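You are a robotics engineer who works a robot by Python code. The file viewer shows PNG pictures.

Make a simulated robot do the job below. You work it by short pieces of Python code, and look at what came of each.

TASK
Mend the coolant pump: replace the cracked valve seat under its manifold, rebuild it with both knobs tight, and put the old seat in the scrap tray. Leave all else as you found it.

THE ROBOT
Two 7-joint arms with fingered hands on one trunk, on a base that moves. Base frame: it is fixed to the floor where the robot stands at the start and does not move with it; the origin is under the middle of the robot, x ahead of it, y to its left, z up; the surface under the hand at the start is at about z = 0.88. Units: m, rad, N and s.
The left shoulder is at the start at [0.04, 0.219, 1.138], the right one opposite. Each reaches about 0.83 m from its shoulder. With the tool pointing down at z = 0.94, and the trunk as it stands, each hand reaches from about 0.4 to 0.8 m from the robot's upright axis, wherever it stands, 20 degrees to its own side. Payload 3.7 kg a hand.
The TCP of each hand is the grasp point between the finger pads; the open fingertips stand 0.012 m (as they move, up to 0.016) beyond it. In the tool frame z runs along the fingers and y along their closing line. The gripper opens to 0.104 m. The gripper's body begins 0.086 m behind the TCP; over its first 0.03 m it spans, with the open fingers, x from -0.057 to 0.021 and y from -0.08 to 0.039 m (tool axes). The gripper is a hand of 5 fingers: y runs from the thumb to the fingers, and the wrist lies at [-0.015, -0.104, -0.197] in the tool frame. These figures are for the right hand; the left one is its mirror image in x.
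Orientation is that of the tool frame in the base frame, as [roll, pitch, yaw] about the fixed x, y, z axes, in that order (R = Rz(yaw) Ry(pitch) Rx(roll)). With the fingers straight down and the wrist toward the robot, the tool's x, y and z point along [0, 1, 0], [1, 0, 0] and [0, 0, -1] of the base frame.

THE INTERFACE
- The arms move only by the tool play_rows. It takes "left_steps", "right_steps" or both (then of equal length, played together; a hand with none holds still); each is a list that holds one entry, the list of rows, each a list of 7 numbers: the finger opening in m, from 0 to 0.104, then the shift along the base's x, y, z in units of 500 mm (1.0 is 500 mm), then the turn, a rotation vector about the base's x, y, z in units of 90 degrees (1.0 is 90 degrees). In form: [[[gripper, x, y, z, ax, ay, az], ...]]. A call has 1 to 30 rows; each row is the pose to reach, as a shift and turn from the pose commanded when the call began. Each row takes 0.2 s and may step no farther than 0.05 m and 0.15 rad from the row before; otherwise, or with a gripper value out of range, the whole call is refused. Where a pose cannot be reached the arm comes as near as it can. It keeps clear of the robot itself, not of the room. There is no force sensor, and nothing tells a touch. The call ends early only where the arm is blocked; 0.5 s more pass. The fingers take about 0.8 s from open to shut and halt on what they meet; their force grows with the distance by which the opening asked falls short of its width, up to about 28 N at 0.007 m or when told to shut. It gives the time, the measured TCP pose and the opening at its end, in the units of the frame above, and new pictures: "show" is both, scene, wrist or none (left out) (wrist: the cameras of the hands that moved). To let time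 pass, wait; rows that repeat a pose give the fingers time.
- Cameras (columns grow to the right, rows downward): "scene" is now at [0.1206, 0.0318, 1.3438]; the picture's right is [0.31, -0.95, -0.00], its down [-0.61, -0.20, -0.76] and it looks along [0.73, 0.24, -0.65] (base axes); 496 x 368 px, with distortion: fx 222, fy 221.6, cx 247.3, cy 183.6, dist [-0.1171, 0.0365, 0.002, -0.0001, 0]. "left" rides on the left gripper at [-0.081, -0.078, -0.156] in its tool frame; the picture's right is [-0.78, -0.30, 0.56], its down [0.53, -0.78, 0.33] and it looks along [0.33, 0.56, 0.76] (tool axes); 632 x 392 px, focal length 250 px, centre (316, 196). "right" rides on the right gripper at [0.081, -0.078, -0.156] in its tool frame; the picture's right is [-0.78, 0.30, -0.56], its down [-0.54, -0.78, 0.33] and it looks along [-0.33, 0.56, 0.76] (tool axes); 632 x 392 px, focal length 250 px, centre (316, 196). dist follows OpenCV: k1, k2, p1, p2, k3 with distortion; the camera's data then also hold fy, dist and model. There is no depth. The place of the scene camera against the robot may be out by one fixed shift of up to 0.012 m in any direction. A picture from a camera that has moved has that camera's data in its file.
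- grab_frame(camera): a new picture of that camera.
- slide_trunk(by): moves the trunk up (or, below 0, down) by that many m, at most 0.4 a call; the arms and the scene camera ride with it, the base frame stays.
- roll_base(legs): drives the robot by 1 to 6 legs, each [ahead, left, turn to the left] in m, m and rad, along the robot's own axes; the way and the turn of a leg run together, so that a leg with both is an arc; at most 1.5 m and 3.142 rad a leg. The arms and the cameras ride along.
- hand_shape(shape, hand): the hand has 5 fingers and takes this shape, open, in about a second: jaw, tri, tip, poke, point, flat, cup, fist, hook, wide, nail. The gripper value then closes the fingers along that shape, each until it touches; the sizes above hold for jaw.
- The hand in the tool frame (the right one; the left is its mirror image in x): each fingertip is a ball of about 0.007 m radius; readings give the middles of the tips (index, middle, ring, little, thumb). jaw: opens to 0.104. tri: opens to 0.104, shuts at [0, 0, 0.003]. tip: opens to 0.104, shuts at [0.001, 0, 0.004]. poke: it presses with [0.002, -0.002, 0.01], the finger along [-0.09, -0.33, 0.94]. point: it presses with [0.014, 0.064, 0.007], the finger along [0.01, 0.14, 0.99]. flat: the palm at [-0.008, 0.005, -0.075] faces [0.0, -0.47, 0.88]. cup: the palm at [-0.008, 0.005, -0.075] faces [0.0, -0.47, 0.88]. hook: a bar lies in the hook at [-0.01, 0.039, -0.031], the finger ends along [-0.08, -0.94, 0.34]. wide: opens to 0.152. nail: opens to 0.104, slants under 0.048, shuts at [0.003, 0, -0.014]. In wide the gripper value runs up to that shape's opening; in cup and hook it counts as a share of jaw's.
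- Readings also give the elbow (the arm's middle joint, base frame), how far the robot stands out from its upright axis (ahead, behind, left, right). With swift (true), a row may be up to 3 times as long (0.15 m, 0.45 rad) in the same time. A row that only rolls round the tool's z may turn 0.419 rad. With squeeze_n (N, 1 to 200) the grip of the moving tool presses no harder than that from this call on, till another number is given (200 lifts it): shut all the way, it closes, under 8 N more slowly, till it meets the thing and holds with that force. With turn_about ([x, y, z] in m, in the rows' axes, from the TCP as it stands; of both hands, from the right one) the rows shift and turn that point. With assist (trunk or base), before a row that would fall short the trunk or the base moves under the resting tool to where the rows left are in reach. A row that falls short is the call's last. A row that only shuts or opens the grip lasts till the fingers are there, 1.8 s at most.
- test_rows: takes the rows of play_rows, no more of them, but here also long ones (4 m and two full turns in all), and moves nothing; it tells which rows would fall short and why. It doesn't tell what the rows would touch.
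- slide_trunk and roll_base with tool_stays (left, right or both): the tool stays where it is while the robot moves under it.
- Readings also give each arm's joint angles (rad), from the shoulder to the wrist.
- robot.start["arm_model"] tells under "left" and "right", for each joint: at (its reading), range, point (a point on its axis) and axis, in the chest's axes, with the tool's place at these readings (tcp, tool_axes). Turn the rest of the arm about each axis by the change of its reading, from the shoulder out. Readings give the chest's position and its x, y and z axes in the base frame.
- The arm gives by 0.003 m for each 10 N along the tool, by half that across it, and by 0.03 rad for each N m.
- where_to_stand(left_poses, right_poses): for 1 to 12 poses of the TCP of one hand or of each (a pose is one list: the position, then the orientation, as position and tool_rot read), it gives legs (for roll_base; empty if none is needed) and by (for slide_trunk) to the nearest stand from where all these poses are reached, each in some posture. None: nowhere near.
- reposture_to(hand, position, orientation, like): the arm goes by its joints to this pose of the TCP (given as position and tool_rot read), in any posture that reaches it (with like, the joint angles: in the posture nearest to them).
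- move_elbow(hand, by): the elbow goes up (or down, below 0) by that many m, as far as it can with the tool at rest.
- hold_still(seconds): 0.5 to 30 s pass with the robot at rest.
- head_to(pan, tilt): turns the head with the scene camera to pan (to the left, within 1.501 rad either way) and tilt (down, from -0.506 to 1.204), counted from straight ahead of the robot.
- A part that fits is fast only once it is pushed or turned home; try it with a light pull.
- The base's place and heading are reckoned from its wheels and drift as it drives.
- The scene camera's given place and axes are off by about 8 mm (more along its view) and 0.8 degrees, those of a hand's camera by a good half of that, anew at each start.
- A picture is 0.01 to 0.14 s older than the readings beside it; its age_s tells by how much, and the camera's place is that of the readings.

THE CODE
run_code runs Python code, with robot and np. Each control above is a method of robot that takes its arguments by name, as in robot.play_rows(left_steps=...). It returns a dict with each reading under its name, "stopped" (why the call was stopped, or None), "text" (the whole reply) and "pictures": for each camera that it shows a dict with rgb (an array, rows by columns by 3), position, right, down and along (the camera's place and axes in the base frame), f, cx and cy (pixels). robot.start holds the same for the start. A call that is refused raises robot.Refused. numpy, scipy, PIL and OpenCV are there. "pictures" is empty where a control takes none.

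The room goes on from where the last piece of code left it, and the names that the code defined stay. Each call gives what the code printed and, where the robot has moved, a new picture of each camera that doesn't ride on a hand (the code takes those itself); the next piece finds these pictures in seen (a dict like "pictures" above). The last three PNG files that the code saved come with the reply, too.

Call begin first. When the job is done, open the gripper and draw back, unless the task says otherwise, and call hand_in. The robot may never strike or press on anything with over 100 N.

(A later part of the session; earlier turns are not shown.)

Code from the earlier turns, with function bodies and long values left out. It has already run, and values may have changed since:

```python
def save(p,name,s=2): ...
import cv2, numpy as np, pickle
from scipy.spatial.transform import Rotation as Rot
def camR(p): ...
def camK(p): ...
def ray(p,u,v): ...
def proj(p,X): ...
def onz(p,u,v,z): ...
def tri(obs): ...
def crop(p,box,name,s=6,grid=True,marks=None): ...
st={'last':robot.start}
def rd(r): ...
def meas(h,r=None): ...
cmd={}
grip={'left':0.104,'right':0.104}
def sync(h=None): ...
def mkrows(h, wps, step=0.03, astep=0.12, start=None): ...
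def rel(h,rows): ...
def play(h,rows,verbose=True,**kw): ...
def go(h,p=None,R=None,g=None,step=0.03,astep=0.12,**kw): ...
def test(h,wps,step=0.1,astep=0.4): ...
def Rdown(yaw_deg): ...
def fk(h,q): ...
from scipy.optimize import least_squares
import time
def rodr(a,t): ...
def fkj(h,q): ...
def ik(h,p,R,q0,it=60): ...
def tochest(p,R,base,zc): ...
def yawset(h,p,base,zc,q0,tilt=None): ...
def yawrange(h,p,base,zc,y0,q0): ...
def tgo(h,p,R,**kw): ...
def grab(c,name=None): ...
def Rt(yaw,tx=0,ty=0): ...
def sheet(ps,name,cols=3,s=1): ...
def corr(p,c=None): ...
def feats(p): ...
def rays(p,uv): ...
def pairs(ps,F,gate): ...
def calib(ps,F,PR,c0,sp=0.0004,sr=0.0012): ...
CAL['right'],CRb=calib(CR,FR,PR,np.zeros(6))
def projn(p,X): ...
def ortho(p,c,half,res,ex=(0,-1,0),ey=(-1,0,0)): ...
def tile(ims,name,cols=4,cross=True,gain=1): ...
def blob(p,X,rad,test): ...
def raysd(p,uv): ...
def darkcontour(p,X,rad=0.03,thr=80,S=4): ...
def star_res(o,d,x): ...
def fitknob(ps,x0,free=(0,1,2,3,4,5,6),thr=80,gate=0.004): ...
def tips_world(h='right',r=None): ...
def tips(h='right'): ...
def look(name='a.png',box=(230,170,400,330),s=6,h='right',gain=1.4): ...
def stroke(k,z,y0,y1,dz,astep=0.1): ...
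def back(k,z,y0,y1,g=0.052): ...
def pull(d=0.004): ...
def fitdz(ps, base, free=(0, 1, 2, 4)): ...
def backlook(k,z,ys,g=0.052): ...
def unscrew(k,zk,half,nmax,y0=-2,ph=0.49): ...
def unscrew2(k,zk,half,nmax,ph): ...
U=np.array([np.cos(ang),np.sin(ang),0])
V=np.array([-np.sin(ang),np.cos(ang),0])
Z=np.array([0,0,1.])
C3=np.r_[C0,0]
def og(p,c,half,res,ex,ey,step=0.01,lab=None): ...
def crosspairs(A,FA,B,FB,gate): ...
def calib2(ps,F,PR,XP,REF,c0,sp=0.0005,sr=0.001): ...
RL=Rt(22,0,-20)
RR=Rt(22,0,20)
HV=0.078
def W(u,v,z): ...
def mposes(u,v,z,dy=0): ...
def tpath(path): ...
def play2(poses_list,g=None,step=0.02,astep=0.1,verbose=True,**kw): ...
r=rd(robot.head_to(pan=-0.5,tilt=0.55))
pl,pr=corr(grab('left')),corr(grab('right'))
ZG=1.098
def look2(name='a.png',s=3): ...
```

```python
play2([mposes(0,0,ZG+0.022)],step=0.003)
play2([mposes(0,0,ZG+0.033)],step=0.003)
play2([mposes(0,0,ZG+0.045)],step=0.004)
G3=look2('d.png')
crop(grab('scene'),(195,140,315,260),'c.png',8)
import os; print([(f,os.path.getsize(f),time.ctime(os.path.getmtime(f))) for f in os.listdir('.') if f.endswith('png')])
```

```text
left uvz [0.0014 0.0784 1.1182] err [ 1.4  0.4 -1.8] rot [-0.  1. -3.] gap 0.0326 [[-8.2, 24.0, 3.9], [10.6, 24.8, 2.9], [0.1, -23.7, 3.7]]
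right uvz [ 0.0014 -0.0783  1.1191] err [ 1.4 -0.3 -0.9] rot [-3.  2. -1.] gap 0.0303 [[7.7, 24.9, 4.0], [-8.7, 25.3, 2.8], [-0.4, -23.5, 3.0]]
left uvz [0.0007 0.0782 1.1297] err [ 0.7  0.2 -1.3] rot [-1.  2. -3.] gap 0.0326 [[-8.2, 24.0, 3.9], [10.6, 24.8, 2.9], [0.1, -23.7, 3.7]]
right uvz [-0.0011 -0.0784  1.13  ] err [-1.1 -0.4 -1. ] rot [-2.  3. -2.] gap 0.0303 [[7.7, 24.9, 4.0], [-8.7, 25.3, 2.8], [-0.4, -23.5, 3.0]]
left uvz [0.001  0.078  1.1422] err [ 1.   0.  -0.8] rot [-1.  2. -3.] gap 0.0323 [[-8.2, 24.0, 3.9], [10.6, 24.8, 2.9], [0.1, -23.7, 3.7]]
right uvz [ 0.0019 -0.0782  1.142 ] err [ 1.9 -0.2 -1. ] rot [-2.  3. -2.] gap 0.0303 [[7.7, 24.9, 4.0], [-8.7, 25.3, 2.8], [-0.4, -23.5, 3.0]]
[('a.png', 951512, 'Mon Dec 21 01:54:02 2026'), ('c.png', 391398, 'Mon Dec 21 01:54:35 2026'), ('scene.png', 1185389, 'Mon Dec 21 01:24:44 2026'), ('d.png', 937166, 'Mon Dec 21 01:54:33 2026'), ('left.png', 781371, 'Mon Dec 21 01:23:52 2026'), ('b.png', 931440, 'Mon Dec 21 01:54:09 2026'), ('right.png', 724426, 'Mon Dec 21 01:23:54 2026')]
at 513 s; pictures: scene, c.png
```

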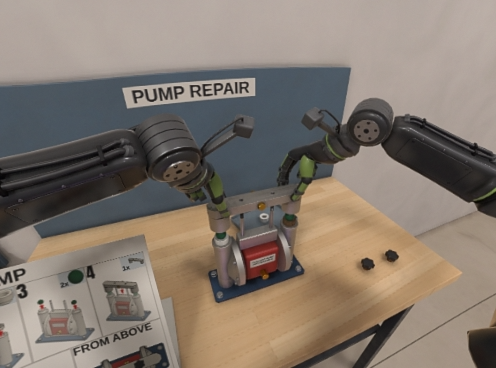

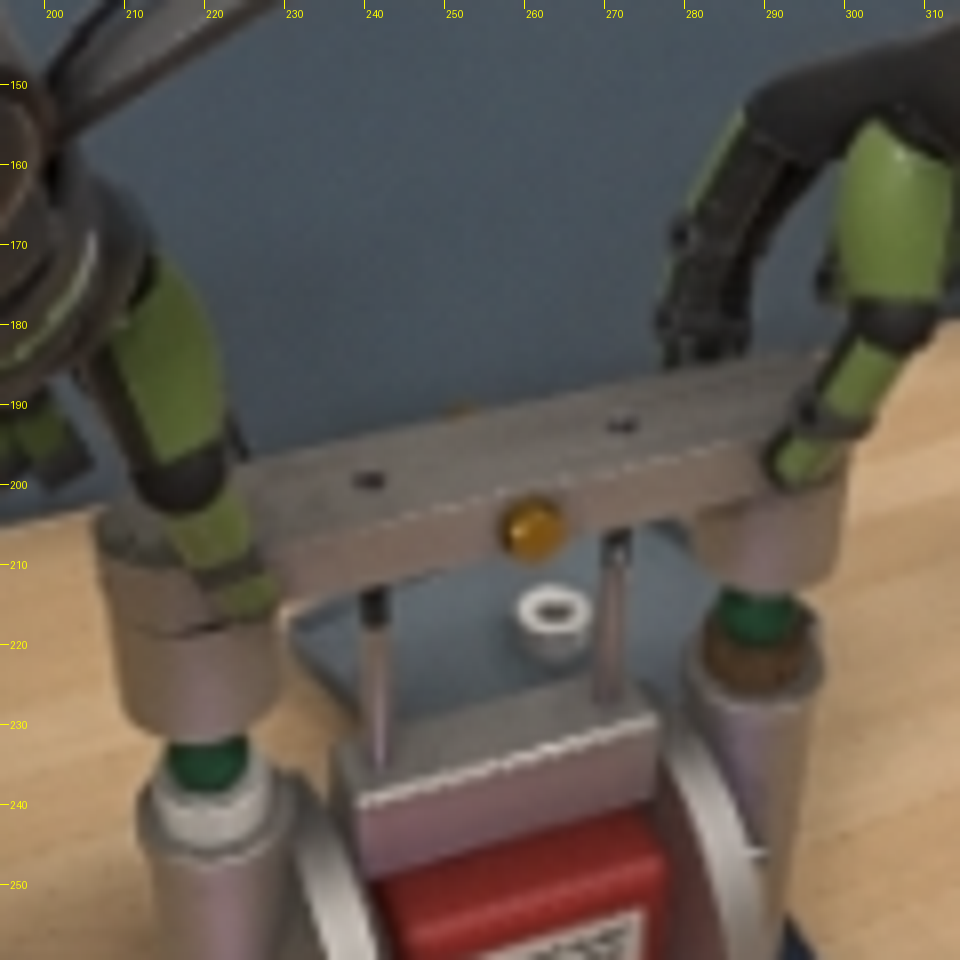

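```python
def look2(name='a.png',s=3):
    pl,pr=corr(grab('left')),corr(grab('right'))
    tile([np.array(crop(pl,(270,130,600,350),None,s,False)),np.array(crop(pr,(32,130,362,350),None,s,False))],name,2,False,1.3); return pl,pr
G3=look2('d.png'); S5=grab('scene','S5'); rd45=dict(st['last'])
play2([mposes(0,0,1.165)],step=0.006)
G4=look2('d.png')
play2([mposes(-0.07,-0.01,1.165)],step=0.012)
play2([mposes(-0.15,-0.05,1.07)],step=0.015)
r=rd(robot.head_to(pan=-0.55,tilt=0.85))
play2([mposes(-0.15,-0.05,0.96)],step=0.015)
print(st['last']['left_elbow'],st['last']['right_elbow'])
G5=look2('a.png'); save(grab('scene'),'b.png',3)
```

```text
left uvz [0.0004 0.0767 1.1647] err [ 0.4 -1.3 -0.3] rot [-1.  2. -3.] gap 0.0323 [[-8.2, 24.0, 3.9], [10.6, 24.8, 2.9], [0.1, -23.7, 3.7]]
right uvz [ 0.0007 -0.0792  1.1653] err [ 0.7 -1.2  0.3] rot [-2.  3. -2.] gap 0.0303 [[7.7, 24.9, 4.0], [-8.7, 25.3, 2.8], [-0.4, -23.5, 3.0]]
left uvz [-0.0707  0.0688  1.1642] err [-0.7  0.8 -0.8] rot [-0.  1. -1.] gap 0.0319 [[-8.2, 24.0, 3.9], [10.6, 24.8, 2.9], [0.1, -23.7, 3.7]]
right uvz [-0.0691 -0.0885  1.164 ] err [ 0.9 -0.5 -1. ] rot [ 0.  2. -1.] gap 0.0303 [[7.7, 24.9, 4.0], [-8.7, 25.3, 2.8], [-0.4, -23.5, 3.0]]
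left uvz [-0.1486  0.0298  1.0687] err [ 1.4  1.8 -1.3] rot [-1.  2. -3.] gap 0.0319 [[-8.2, 24.0, 3.9], [10.6, 24.8, 2.9], [0.1, -23.7, 3.7]]
right uvz [-0.1498 -0.1264  1.0674] err [ 0.2  1.6 -2.6] rot [-3.  1. -1.] gap 0.0303 [[7.7, 24.9, 4.0], [-8.7, 25.3, 2.8], [-0.4, -23.5, 3.0]]
left uvz [-0.1515  0.0281  0.9604] err [-1.5  0.1  0.4] rot [0. 3. 3.] gap 0.0317 [[-8.9, 25.3, 4.0], [7.4, 25.2, 3.4], [0.1, -23.7, 3.7]]
right uvz [-0.1487 -0.1277  0.959 ] err [ 1.3  0.3 -1. ] rot [-3.  1. -1.] gap 0.0304 [[7.7, 24.9, 4.0], [-8.7, 25.3, 2.8], [-0.4, -24.2, 3.2]]
[0.2548, 0.2902, 1.1301] [0.2067, -0.4973, 1.1424]
at 521 s; pictures: scene, d.png, a.png, b.png
```

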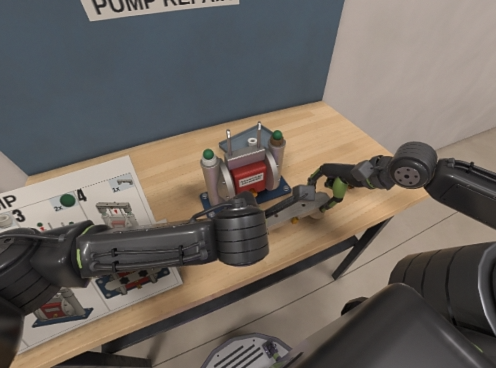

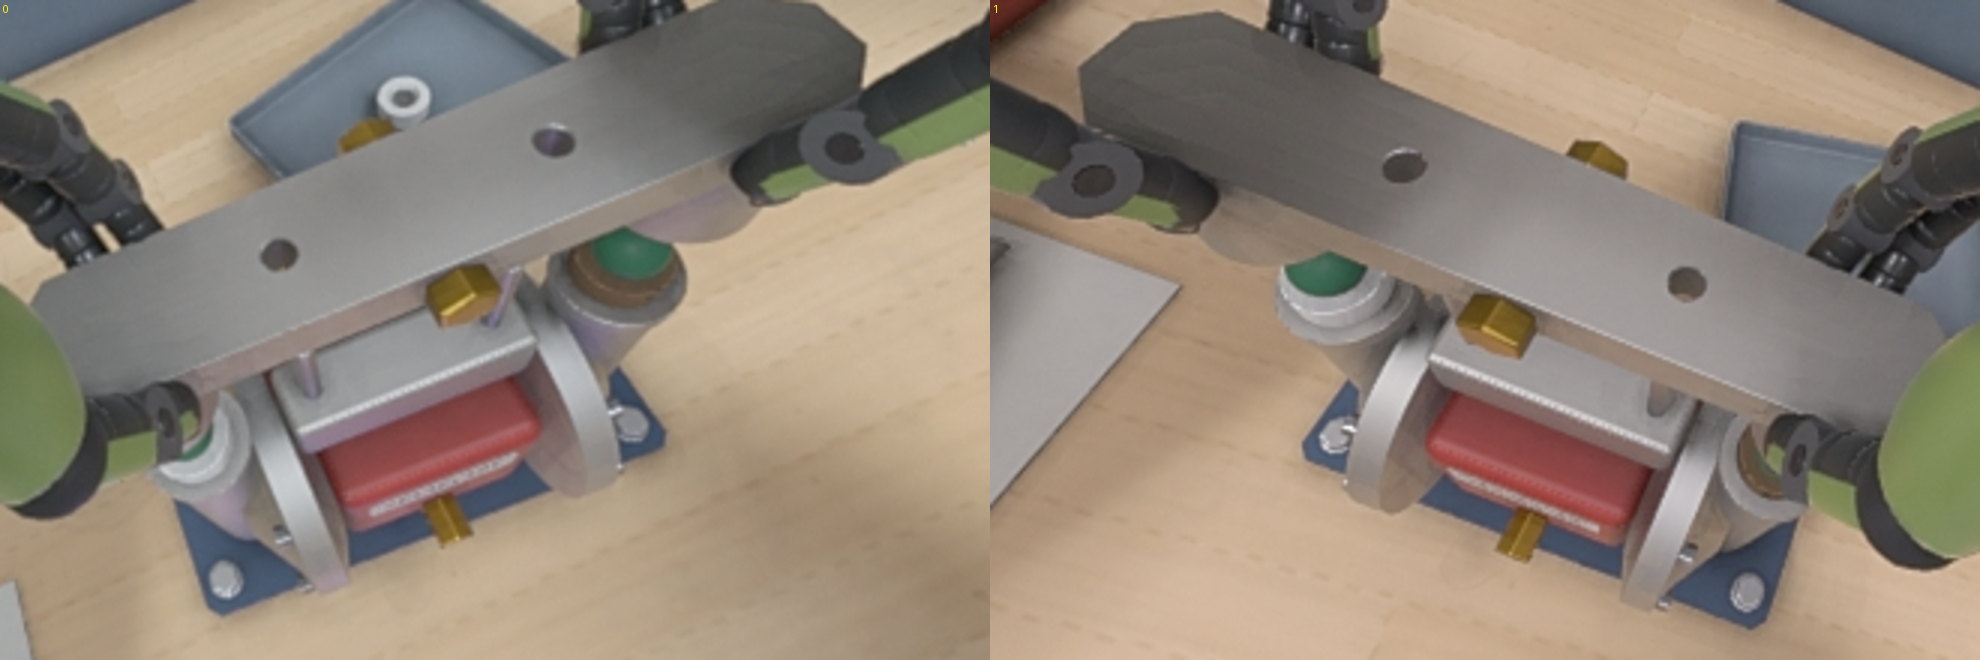

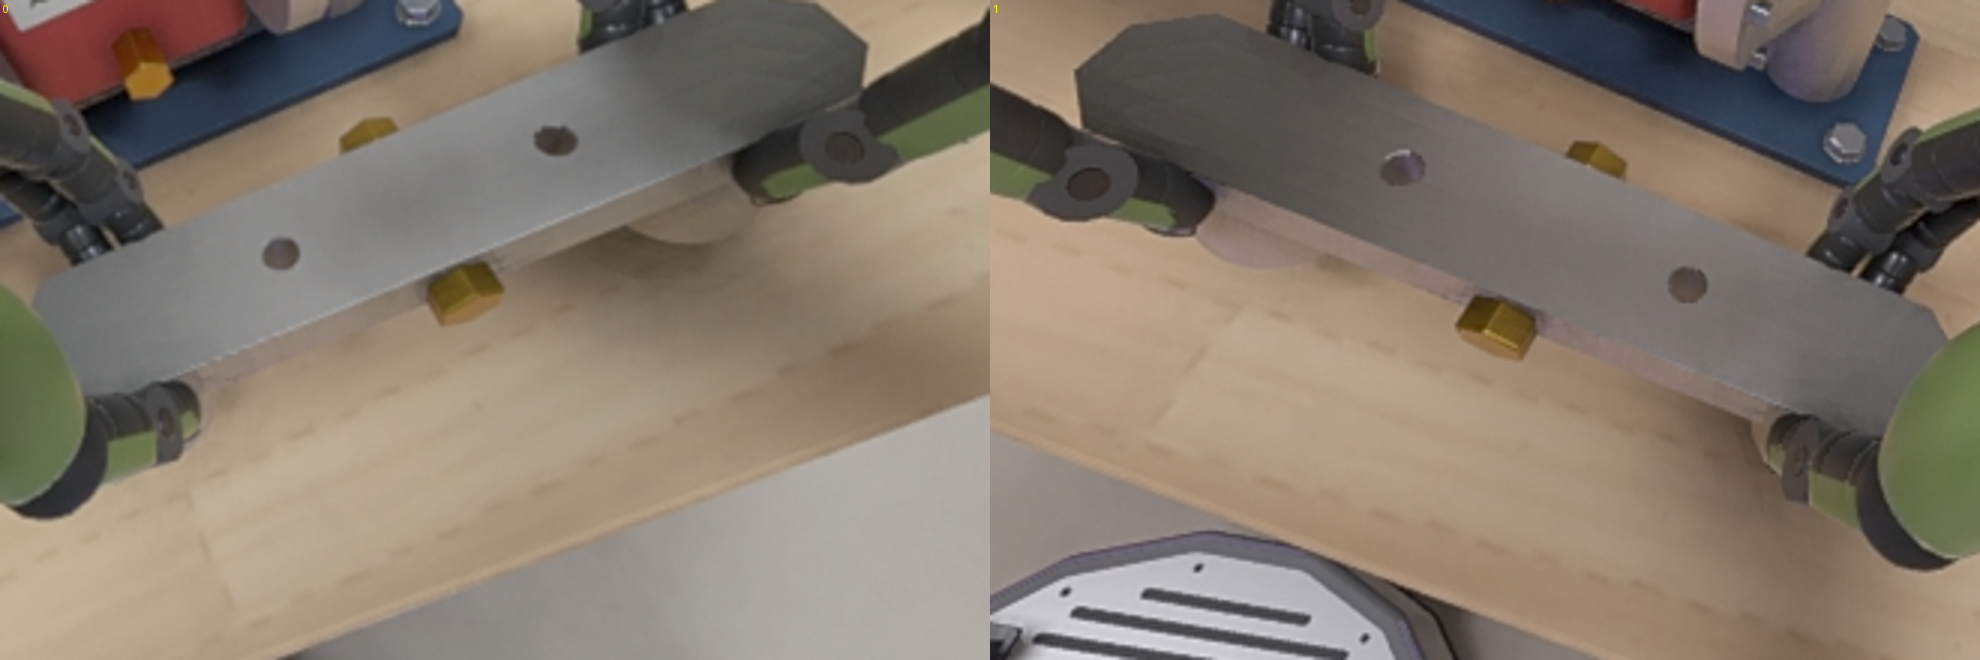

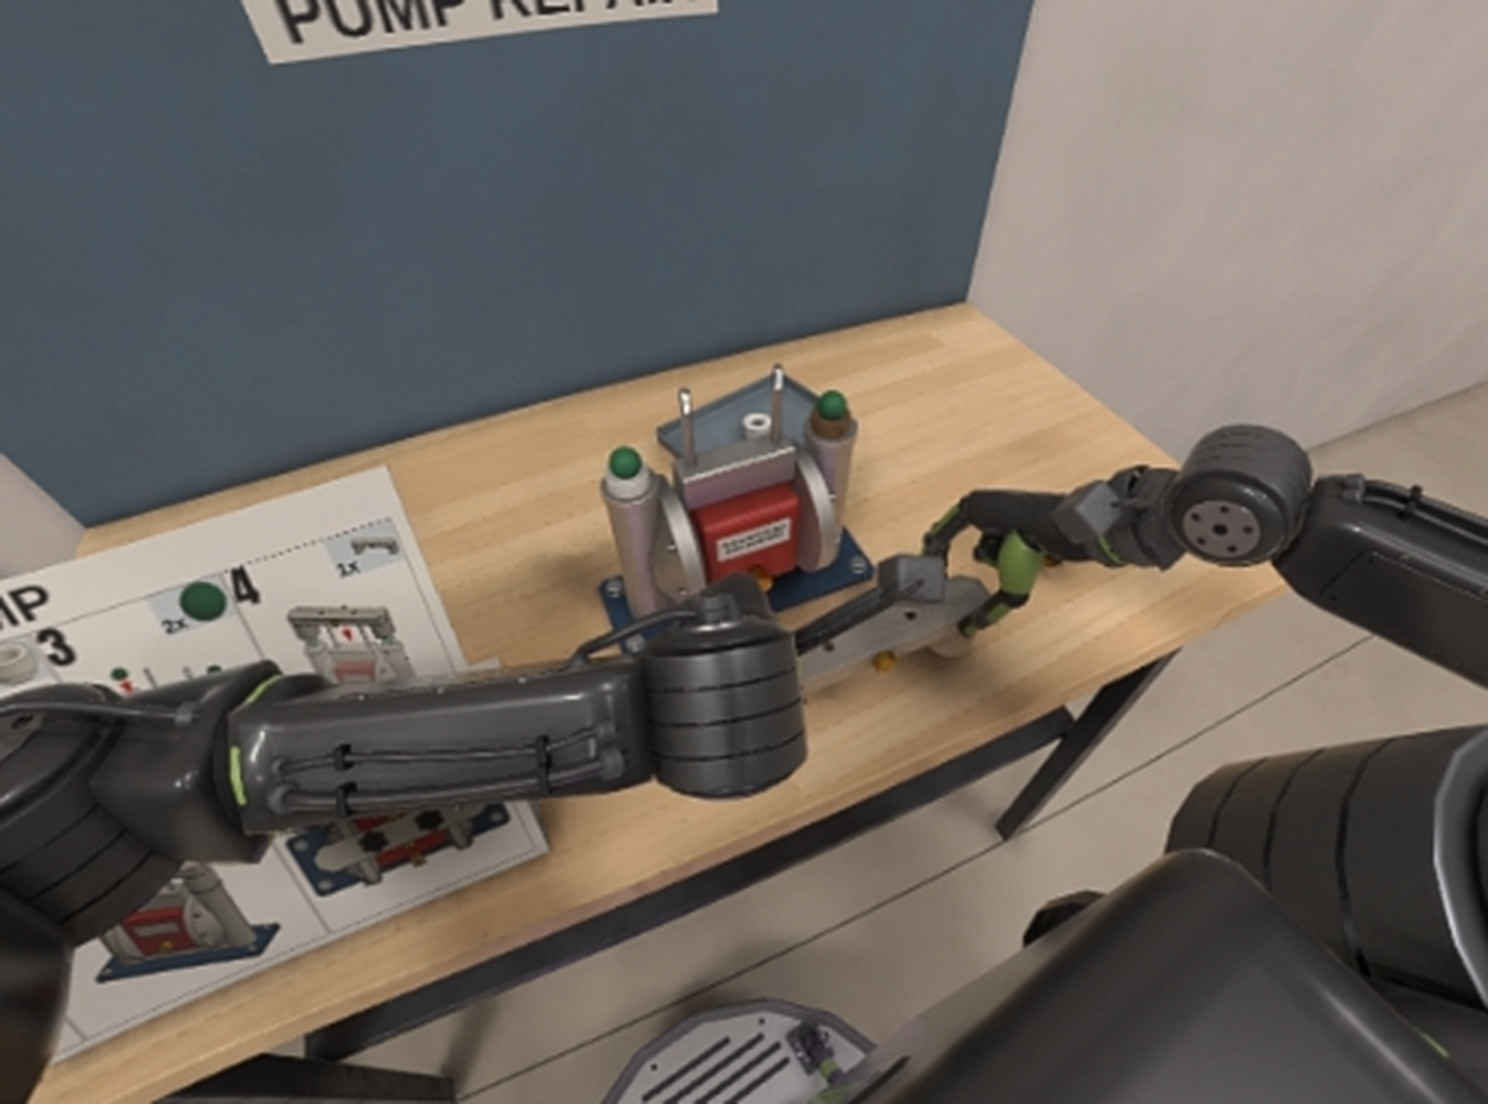

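```python
PM=(-0.15,-0.05)
play2([mposes(*PM,0.944)],step=0.004)
for z in (0.941,0.939,0.937,0.935):
    print(z); play2([mposes(*PM,z)],step=0.002)
    if min(meas(h)[0][2]-z for h in cmd)>0.0008: break
print(st['last']['left_elbow'])
G6=look2('a.png')
```

```text
left uvz [-0.1509  0.0284  0.9438] err [-0.9  0.4 -0.2] rot [ 1.  3. -3.] gap 0.0322 [[-7.1, 25.4, 3.8], [7.4, 25.2, 3.4], [0.1, -23.7, 3.7]]
right uvz [-0.1493 -0.1277  0.9422] err [ 0.7  0.3 -1.8] rot [-3.  1. -1.] gap 0.0304 [[7.7, 24.9, 4.0], [-8.7, 25.3, 2.8], [-0.2, -24.3, 2.8]]
0.941
left uvz [-0.1504  0.0278  0.942 ] err [-0.4 -0.2  1. ] rot [ 1.  3. -3.] gap 0.0322 [[-7.1, 25.4, 3.8], [7.4, 25.2, 3.4], [0.1, -23.7, 3.7]]
right uvz [-0.1507 -0.1284  0.9419] err [-0.7 -0.4  0.9] rot [-3.  1. -1.] gap 0.0304 [[7.7, 24.9, 4.0], [-8.7, 25.3, 2.8], [-0.2, -24.3, 2.8]]
[0.245, 0.2892, 1.1044]
at 523 s; pictures: scene, a.png
```

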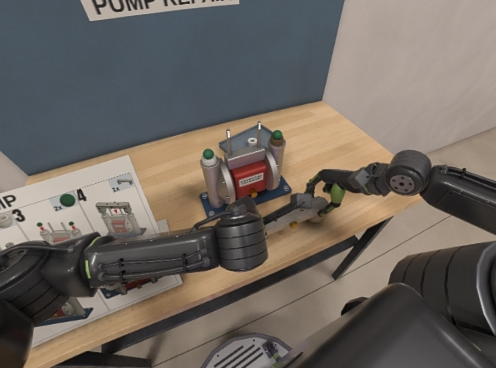

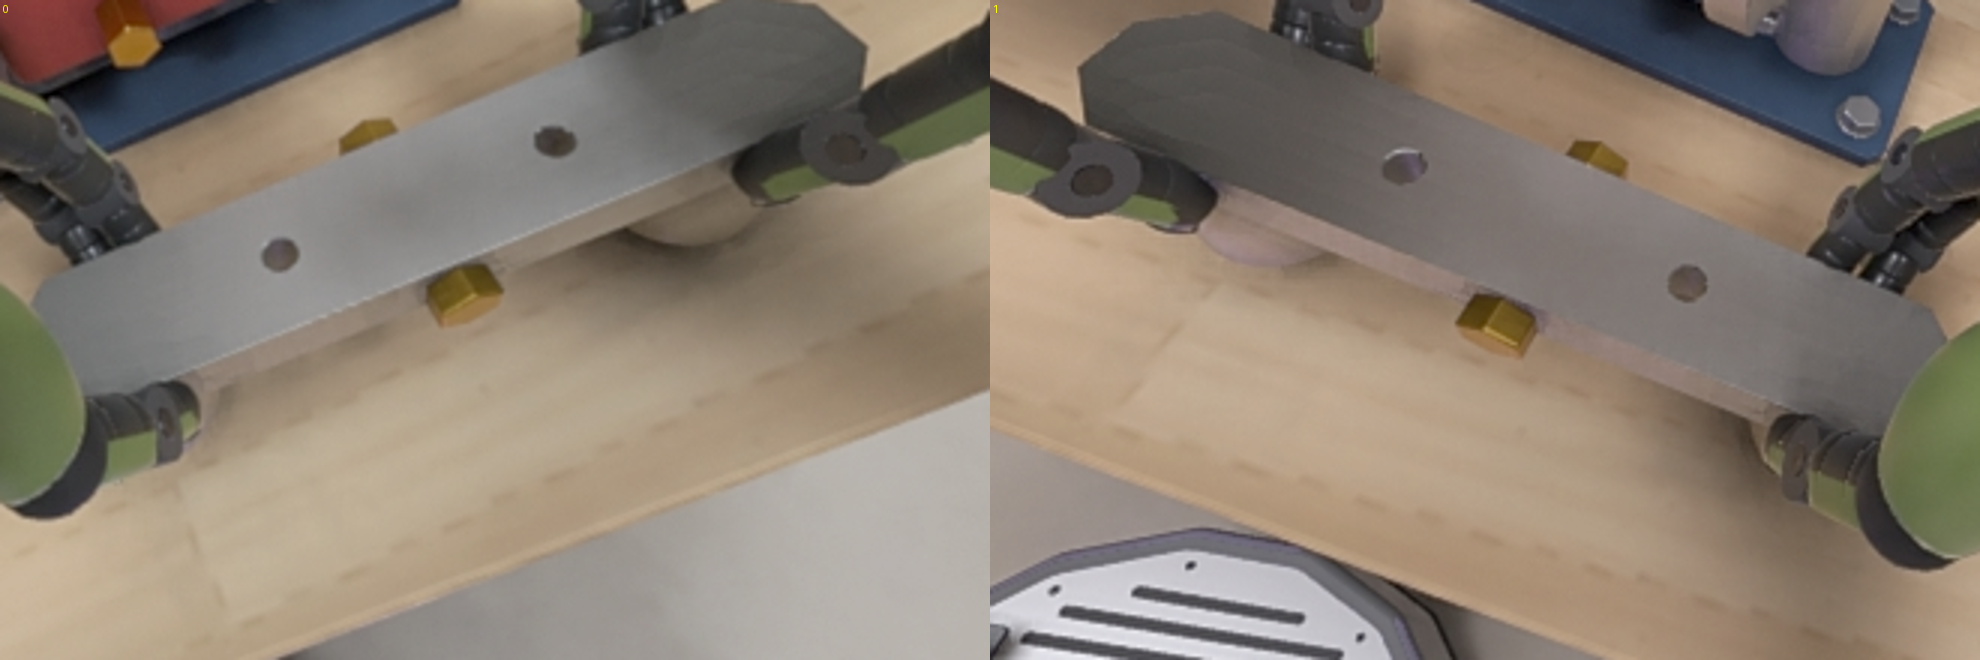

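```python
for z in (0.939,0.937,0.935,0.933):
    print(z); play2([mposes(*PM,z)],step=0.002)
    if min(meas(h)[0][2]-z for h in cmd)>0.0015: break
G6=look2('a.png')
```

```text
0.939
left uvz [-0.1511  0.0282  0.9388] err [-1.1  0.2 -0.2] rot [ 1.  3. -3.] gap 0.0322 [[-7.1, 25.4, 3.8], [7.4, 25.2, 3.4], [0.1, -23.7, 3.7]]
right uvz [-0.1501 -0.1276  0.9382] err [-0.1  0.4 -0.8] rot [-3.  1. -1.] gap 0.0304 [[7.7, 24.9, 4.0], [-8.7, 25.3, 2.8], [-0.2, -24.3, 2.8]]
0.937
left uvz [-0.1496  0.0272  0.9367] err [ 0.4 -0.8 -0.3] rot [ 2.  1. -2.] gap 0.0318 [[-9.1, 25.4, 3.1], [7.4, 25.2, 3.4], [0.1, -23.7, 3.7]]
right uvz [-0.1503 -0.1286  0.9367] err [-0.3 -0.6 -0.3] rot [-3.  1. -1.] gap 0.03 [[9.5, 23.4, 4.1], [-9.9, 25.2, 4.1], [-0.2, -24.3, 2.8]]
0.935
left uvz [-0.1506  0.0277  0.9349] err [-0.6 -0.3 -0.1] rot [ 3.  4. -3.] gap 0.0318 [[-9.1, 25.4, 3.1], [7.4, 25.2, 3.4], [0.1, -23.7, 3.7]]
right uvz [-0.151  -0.1282  0.9352] err [-1.  -0.2  0.2] rot [-3.  1. -2.] gap 0.03 [[9.5, 23.4, 4.1], [-9.9, 25.2, 4.1], [-0.2, -24.3, 2.8]]
0.933
left uvz [-0.1501  0.0293  0.9329] err [-0.1  1.3 -0.1] rot [ 2.  1. -2.] gap 0.0318 [[-9.1, 25.4, 3.1], [7.4, 25.2, 3.4], [0.1, -23.7, 3.7]]
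right uvz [-0.1498 -0.1283  0.9326] err [ 0.2 -0.3 -0.4] rot [-2. -0. -1.] gap 0.03 [[9.5, 23.4, 4.1], [-9.9, 25.2, 4.1], [-0.2, -24.3, 2.8]]
at 526 s; pictures: scene, a.png
```

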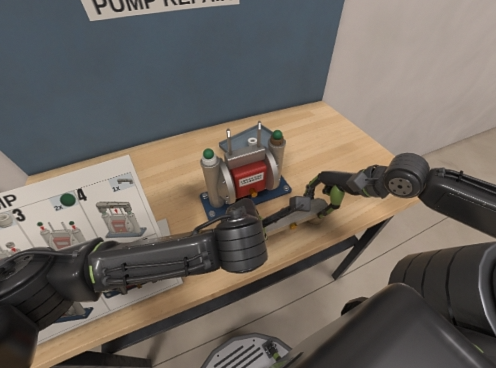

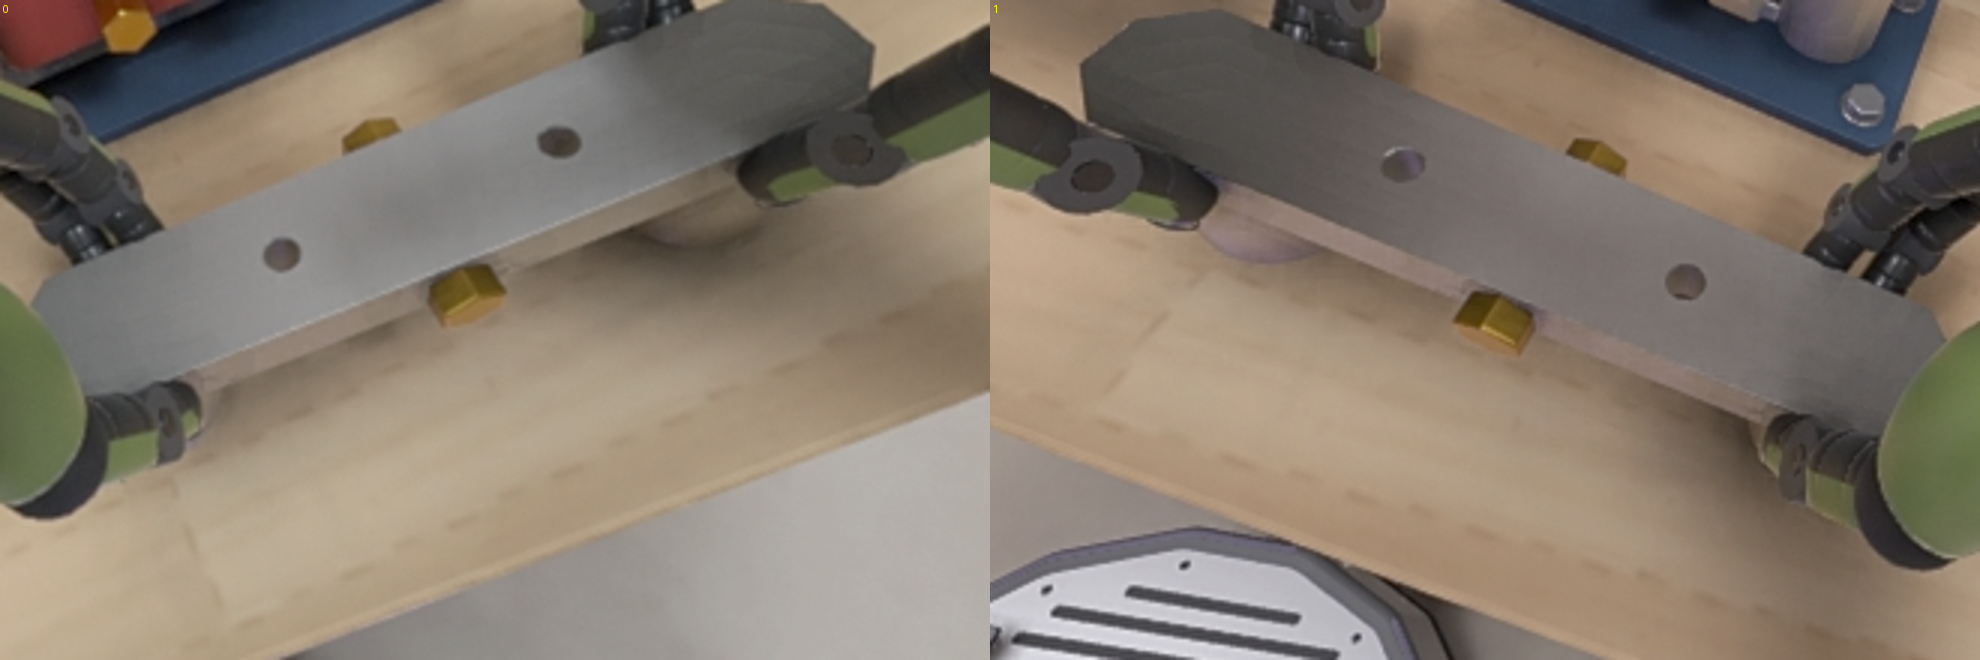

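```python
for z in (0.9315,0.930,0.9285,0.927,0.9255):
    print(z); play2([mposes(*PM,z)],step=0.002)
    if min(meas(h)[0][2]-z for h in cmd)>0.0015: break
G6=look2('a.png')
```

```text
0.9315
left uvz [-0.1502  0.0293  0.9328] err [-0.2  1.3  1.3] rot [-0.  0. -2.] gap 0.0318 [[-9.1, 25.4, 3.1], [7.4, 25.2, 3.4], [0.1, -23.7, 3.7]]
right uvz [-0.1498 -0.1283  0.9325] err [ 0.2 -0.3  1. ] rot [-3.  0. -2.] gap 0.0301 [[9.5, 23.4, 4.1], [-9.9, 25.2, 4.1], [-0.2, -24.3, 2.8]]
0.93
left uvz [-0.1503  0.0293  0.9326] err [-0.3  1.3  2.6] rot [ 2. -3. -3.] gap 0.0319 [[-9.1, 25.4, 3.1], [9.1, 24.7, 3.8], [0.1, -23.7, 3.7]]
right uvz [-0.1497 -0.1282  0.9323] err [ 0.3 -0.2  2.3] rot [-3.  0. -2.] gap 0.0301 [[9.5, 23.4, 4.1], [-9.9, 25.2, 4.1], [-0.2, -24.3, 2.8]]
at 527 s; pictures: scene, a.png
```

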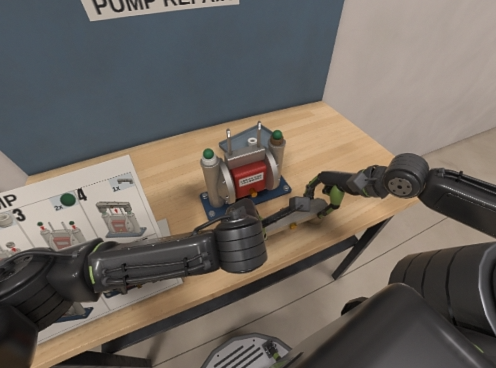

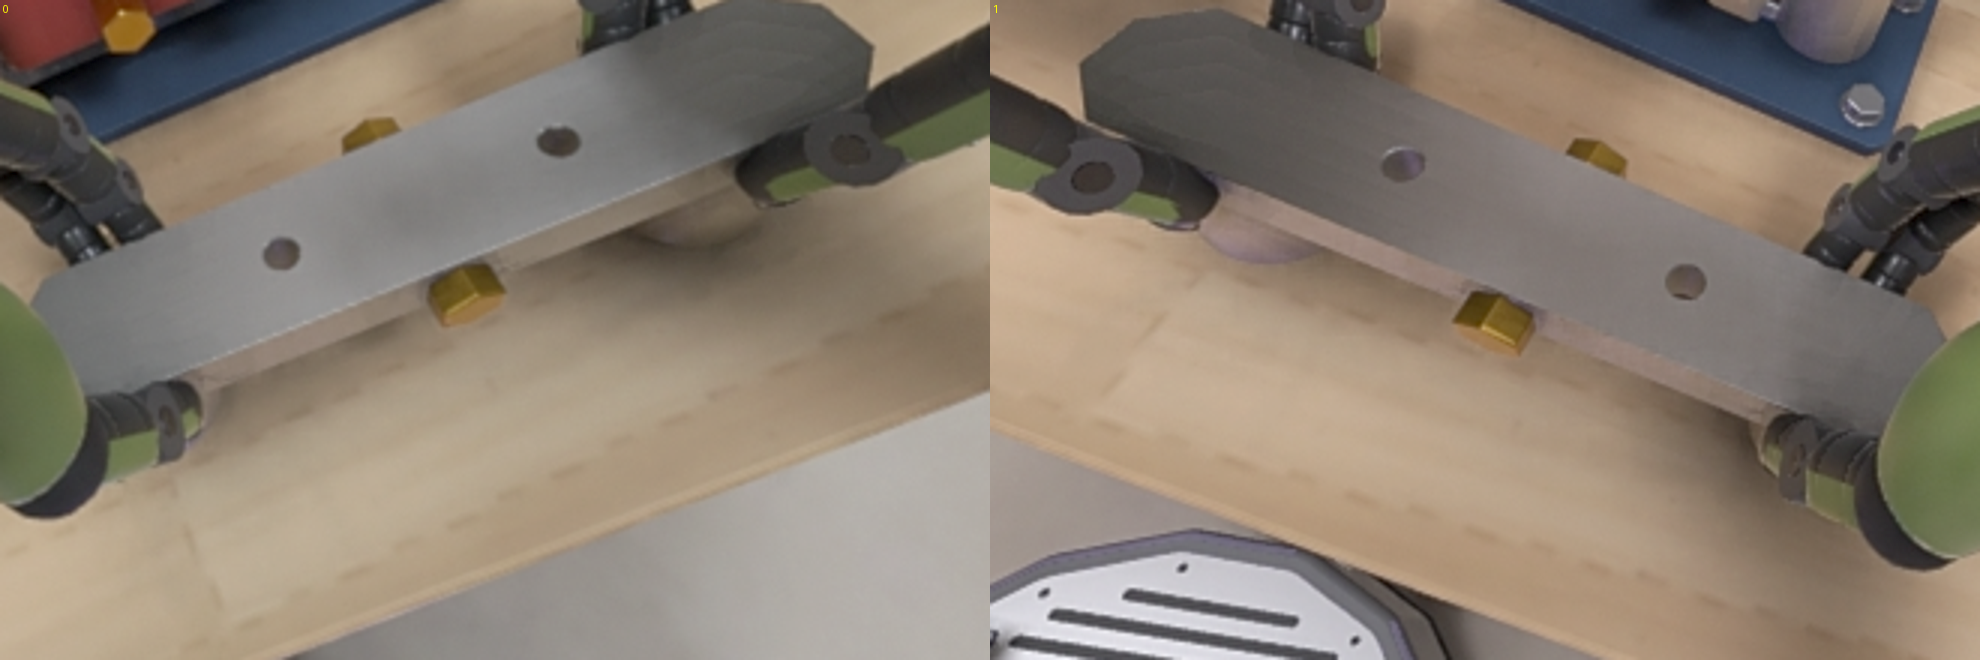

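```python
ZP=0.9325
play2([mposes(*PM,ZP)],step=0.002)
play2([dict(mposes(*PM,ZP),g=g) for g in (0.028,0.036,0.044,0.052,0.062)])
G7=look2('a.png')
play2([mposes(*PM,0.99)],step=0.012)
play2([mposes(*PM,1.07),mposes(-0.07,-0.01,1.17)],step=0.025)
go('left',W(-0.05,0.20,1.24),RL,step=0.03)
r=rd(robot.hand_shape(shape='tip',hand='right')); grip['right']=0.104
tR=W(0,-0.091,0);tL=W(0,0.091,0)
SV=[]
for p,R in [(tR+Z*1.15,Rt(22)),(tR+Z*1.13,Rt(-30)),(tR+Z*1.13,Rt(60)),(tR+Z*1.13,Rt(120)),(tR+Z*1.13-V*0.01,Rt(80,-25,-15)),(tR+Z*1.13,Rt(40,-10,-10))]:
    if tgo('right',p,R,astep=0.14,g=0.06): SV.append(corr(grab('right')))
sheet(SV,'b.png')
```

```text
left uvz [-0.1503  0.0293  0.9328] err [-0.3  1.3  0.3] rot [ 2. -1. -8.] gap 0.0318 [[-8.1, 25.4, 4.4], [9.1, 24.7, 3.8], [0.1, -23.7, 3.7]]
right uvz [-0.1497 -0.1283  0.9325] err [ 0.3 -0.3  0. ] rot [-4.  1. -2.] gap 0.0301 [[9.5, 23.4, 4.1], [-9.9, 25.2, 4.1], [-0.2, -24.3, 2.8]]
left uvz [-0.15    0.0289  0.9317] err [ 0.   0.9 -0.8] rot [ 1. -0. -4.] gap 0.0607 [[-9.6, 37.5, 5.2], [8.7, 38.0, 4.5], [0.6, -39.2, 2.5]]
right uvz [-0.15   -0.1287  0.9312] err [ 0.  -0.7 -1.3] rot [-3.  2. -1.] gap 0.062 [[8.9, 37.0, 3.7], [-9.2, 38.2, 4.2], [0.2, -39.5, 3.6]]
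left uvz [-0.1512  0.0291  0.989 ] err [-1.2  1.1 -1. ] rot [ 1. -0. -4.] gap 0.0605 [[-9.6, 37.5, 5.2], [8.7, 38.0, 4.5], [0.6, -39.2, 2.5]]
right uvz [-0.1499 -0.1282  0.9898] err [ 0.1 -0.2 -0.2] rot [-3.  2. -1.] gap 0.0623 [[8.9, 37.0, 3.7], [-9.2, 38.2, 4.2], [0.2, -39.5, 3.6]]
left uvz [-0.0698  0.0678  1.1698] err [ 0.2 -0.2 -0.2] rot [ 1. -0. -4.] gap 0.0605 [[-9.6, 37.5, 5.2], [8.7, 38.0, 4.5], [0.6, -39.2, 2.5]]
right uvz [-0.0713 -0.0892  1.1701] err [-1.3 -1.2  0.1] rot [-3.  2. -1.] gap 0.0623 [[8.9, 37.0, 3.7], [-9.2, 38.2, 4.2], [0.2, -39.5, 3.6]]
left pos [0.4584 0.1599 1.2396] err mm [ 0.8063  1.2396 -0.4   ] rot err [-0.0001  0.0005 -0.007 ] gap 0.0605 t 535.6
right pos [ 0.6127 -0.0912  1.149 ] err mm [-0.1517  1.2889 -1.    ] rot err [-0.0043  0.0054 -0.0058] gap 0.041 t 537.7
right pos [ 0.6132 -0.0915  1.1285] err mm [ 0.3483  0.9889 -1.5   ] rot err [ 0.0001  0.0041 -0.0012] gap 0.0586 t 539.7
right pos [ 0.6137 -0.0927  1.1298] err mm [ 0.8483 -0.2111 -0.2   ] rot err [ 0.0012 -0.003   0.002 ] gap 0.0586 t 542.6
right pos [ 0.6139 -0.092   1.1296] err mm [ 1.0483  0.4889 -0.4   ] rot err [0.0017 0.0022 0.002 ] gap 0.0586 t 544.6
right pos [ 0.6169 -0.1017  1.1304] err mm [0.3064 0.0624 0.4   ] rot err [-0.0047 -0.0004 -0.0063] gap 0.0586 t 546.3
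right pos [ 0.6114 -0.0931  1.13  ] err mm [-1.4517 -0.6111  0.    ] rot err [-0.0026 -0.0023 -0.0039] gap 0.0586 t 548.1
at 548 s; pictures: scene, a.png, b.png
```

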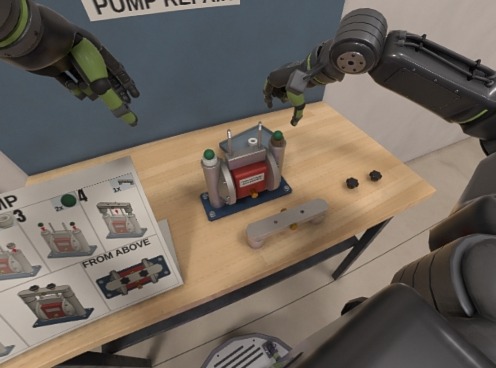

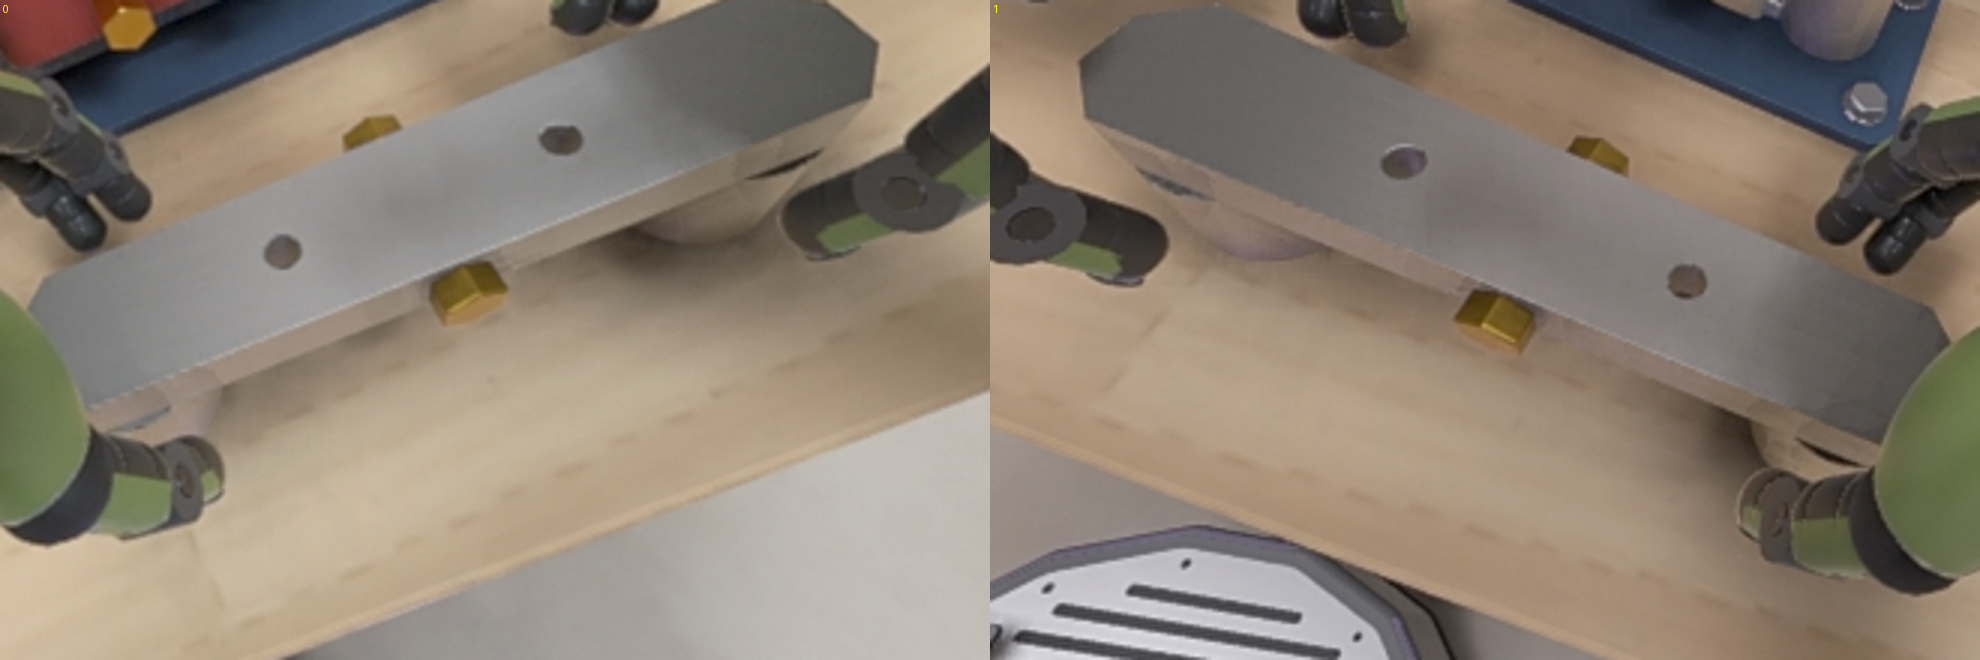

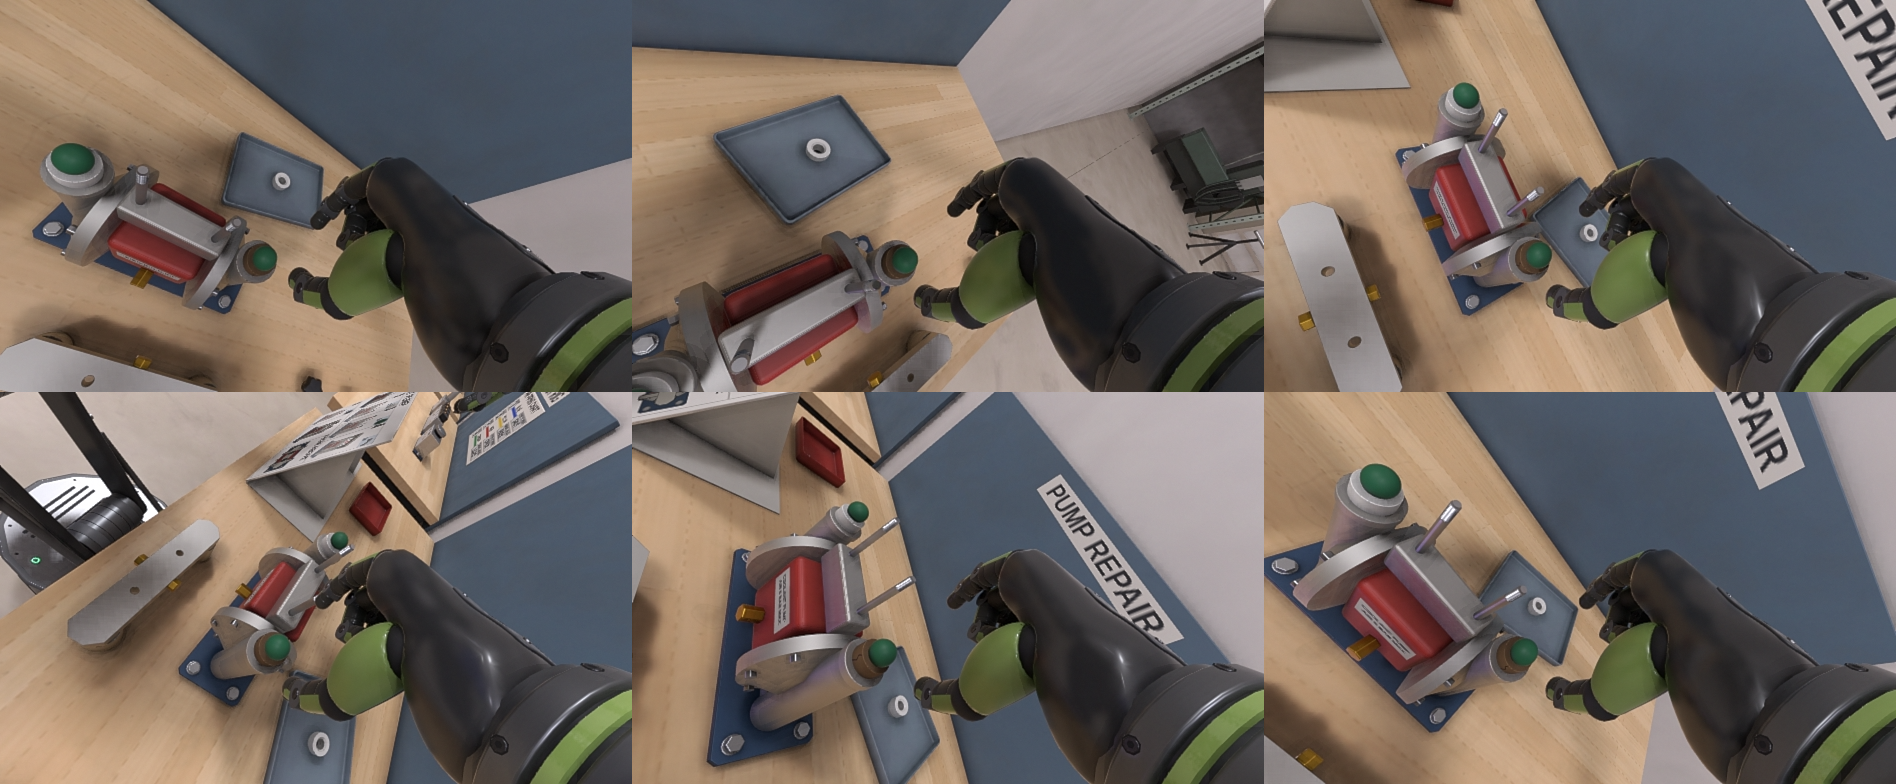

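```python
def colcontour(p,X,rad,score,thr,S=4):
    uv=projn(p,X); dist=np.linalg.norm(np.array(X)-p['position']); w=int(rad/dist*p['f']*2.2)
    x0,y0=max(0,int(uv[0])-w),max(0,int(uv[1])-w); g=score(p['rgb'][y0:int(uv[1])+w,x0:int(uv[0])+w].astype(np.float32))
    if g.size==0: return None
    g=cv2.resize(g,None,fx=S,fy=S,interpolation=cv2.INTER_CUBIC); m=(g>thr).astype(np.uint8)
    cs,_=cv2.findContours(m,cv2.RETR_EXTERNAL,cv2.CHAIN_APPROX_NONE)
    if not cs: return None
    c=max(cs,key=len); 
    if len(c)<40: return None
    return (c[:,0,:].astype(float)[::2]+.5)/S-.5+[x0,y0]
green=lambda a:(a[...,1]-a[...,0])/(a.sum(2)+30)
def fitball(ps,X,r0=None,fixz=None):
    O=[];D=[]
    for p in ps:
        uv=colcontour(p,X,0.02,green,0.07)
        if uv is None: continue
        d=raysd(p,uv);O.append(np.tile(p['position'],(len(d),1)));D.append(d)
    O=np.vstack(O);D=np.vstack(D)
    def f(x):
        c=np.array([x[0],x[1],x[2] if fixz is None else fixz]); return (np.linalg.norm(np.cross(c-O,D),axis=1)-(r0 or x[3]))*1000
    s=least_squares(f,np.r_[X,0.011],loss='cauchy',f_scale=0.5,x_scale=1e-3); return s.x,np.median(np.abs(s.fun))
def uvz(p): q=np.array(p[:3])-C3; return np.array([q@U,q@V,q[2]])
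bR,e=fitball(SV,tR+Z*1.07); print(bR,uvz(bR),e)
bL,e=fitball([SV[i] for i in (0,2,3,4,5)],tL+Z*1.07); print(bL,uvz(bL),e)
def around(p,X,w,s=8):
    u,v=projn(p,X); return np.array(crop(p,(round(u)-w,round(v)-w,round(u)+w,round(v)+w),None,s,False))
tile([around(p,bR[:3]-Z*0.012,32,8) for p in SV],'a.png',3,False,1.4)
tile([around(SV[i],bL[:3]-Z*0.012,48,6) for i in (0,2,4,5)],'b.png',2,False,1.2)
def sideview(p,c,half=0.03,res=0.00012):
    d=c-p['position'];d[2]=0;d/=np.linalg.norm(d); ex=np.cross(d,Z); return og(p,c,half,res,ex,-Z,0.005)
tile([sideview(SV[i],np.r_[bR[:2],1.06]) for i in (4,5,2)],'c.png',3)
```

```text
[ 0.6118 -0.089   1.0678  0.0117] [ 0.0003 -0.0874  1.0678] 0.22426233591515965
[0.5452 0.0723 1.0689 0.0116] [-0.0011  0.0872  1.0689] 0.18059301890394064
at 548 s; pictures: a.png, b.png, c.png
```

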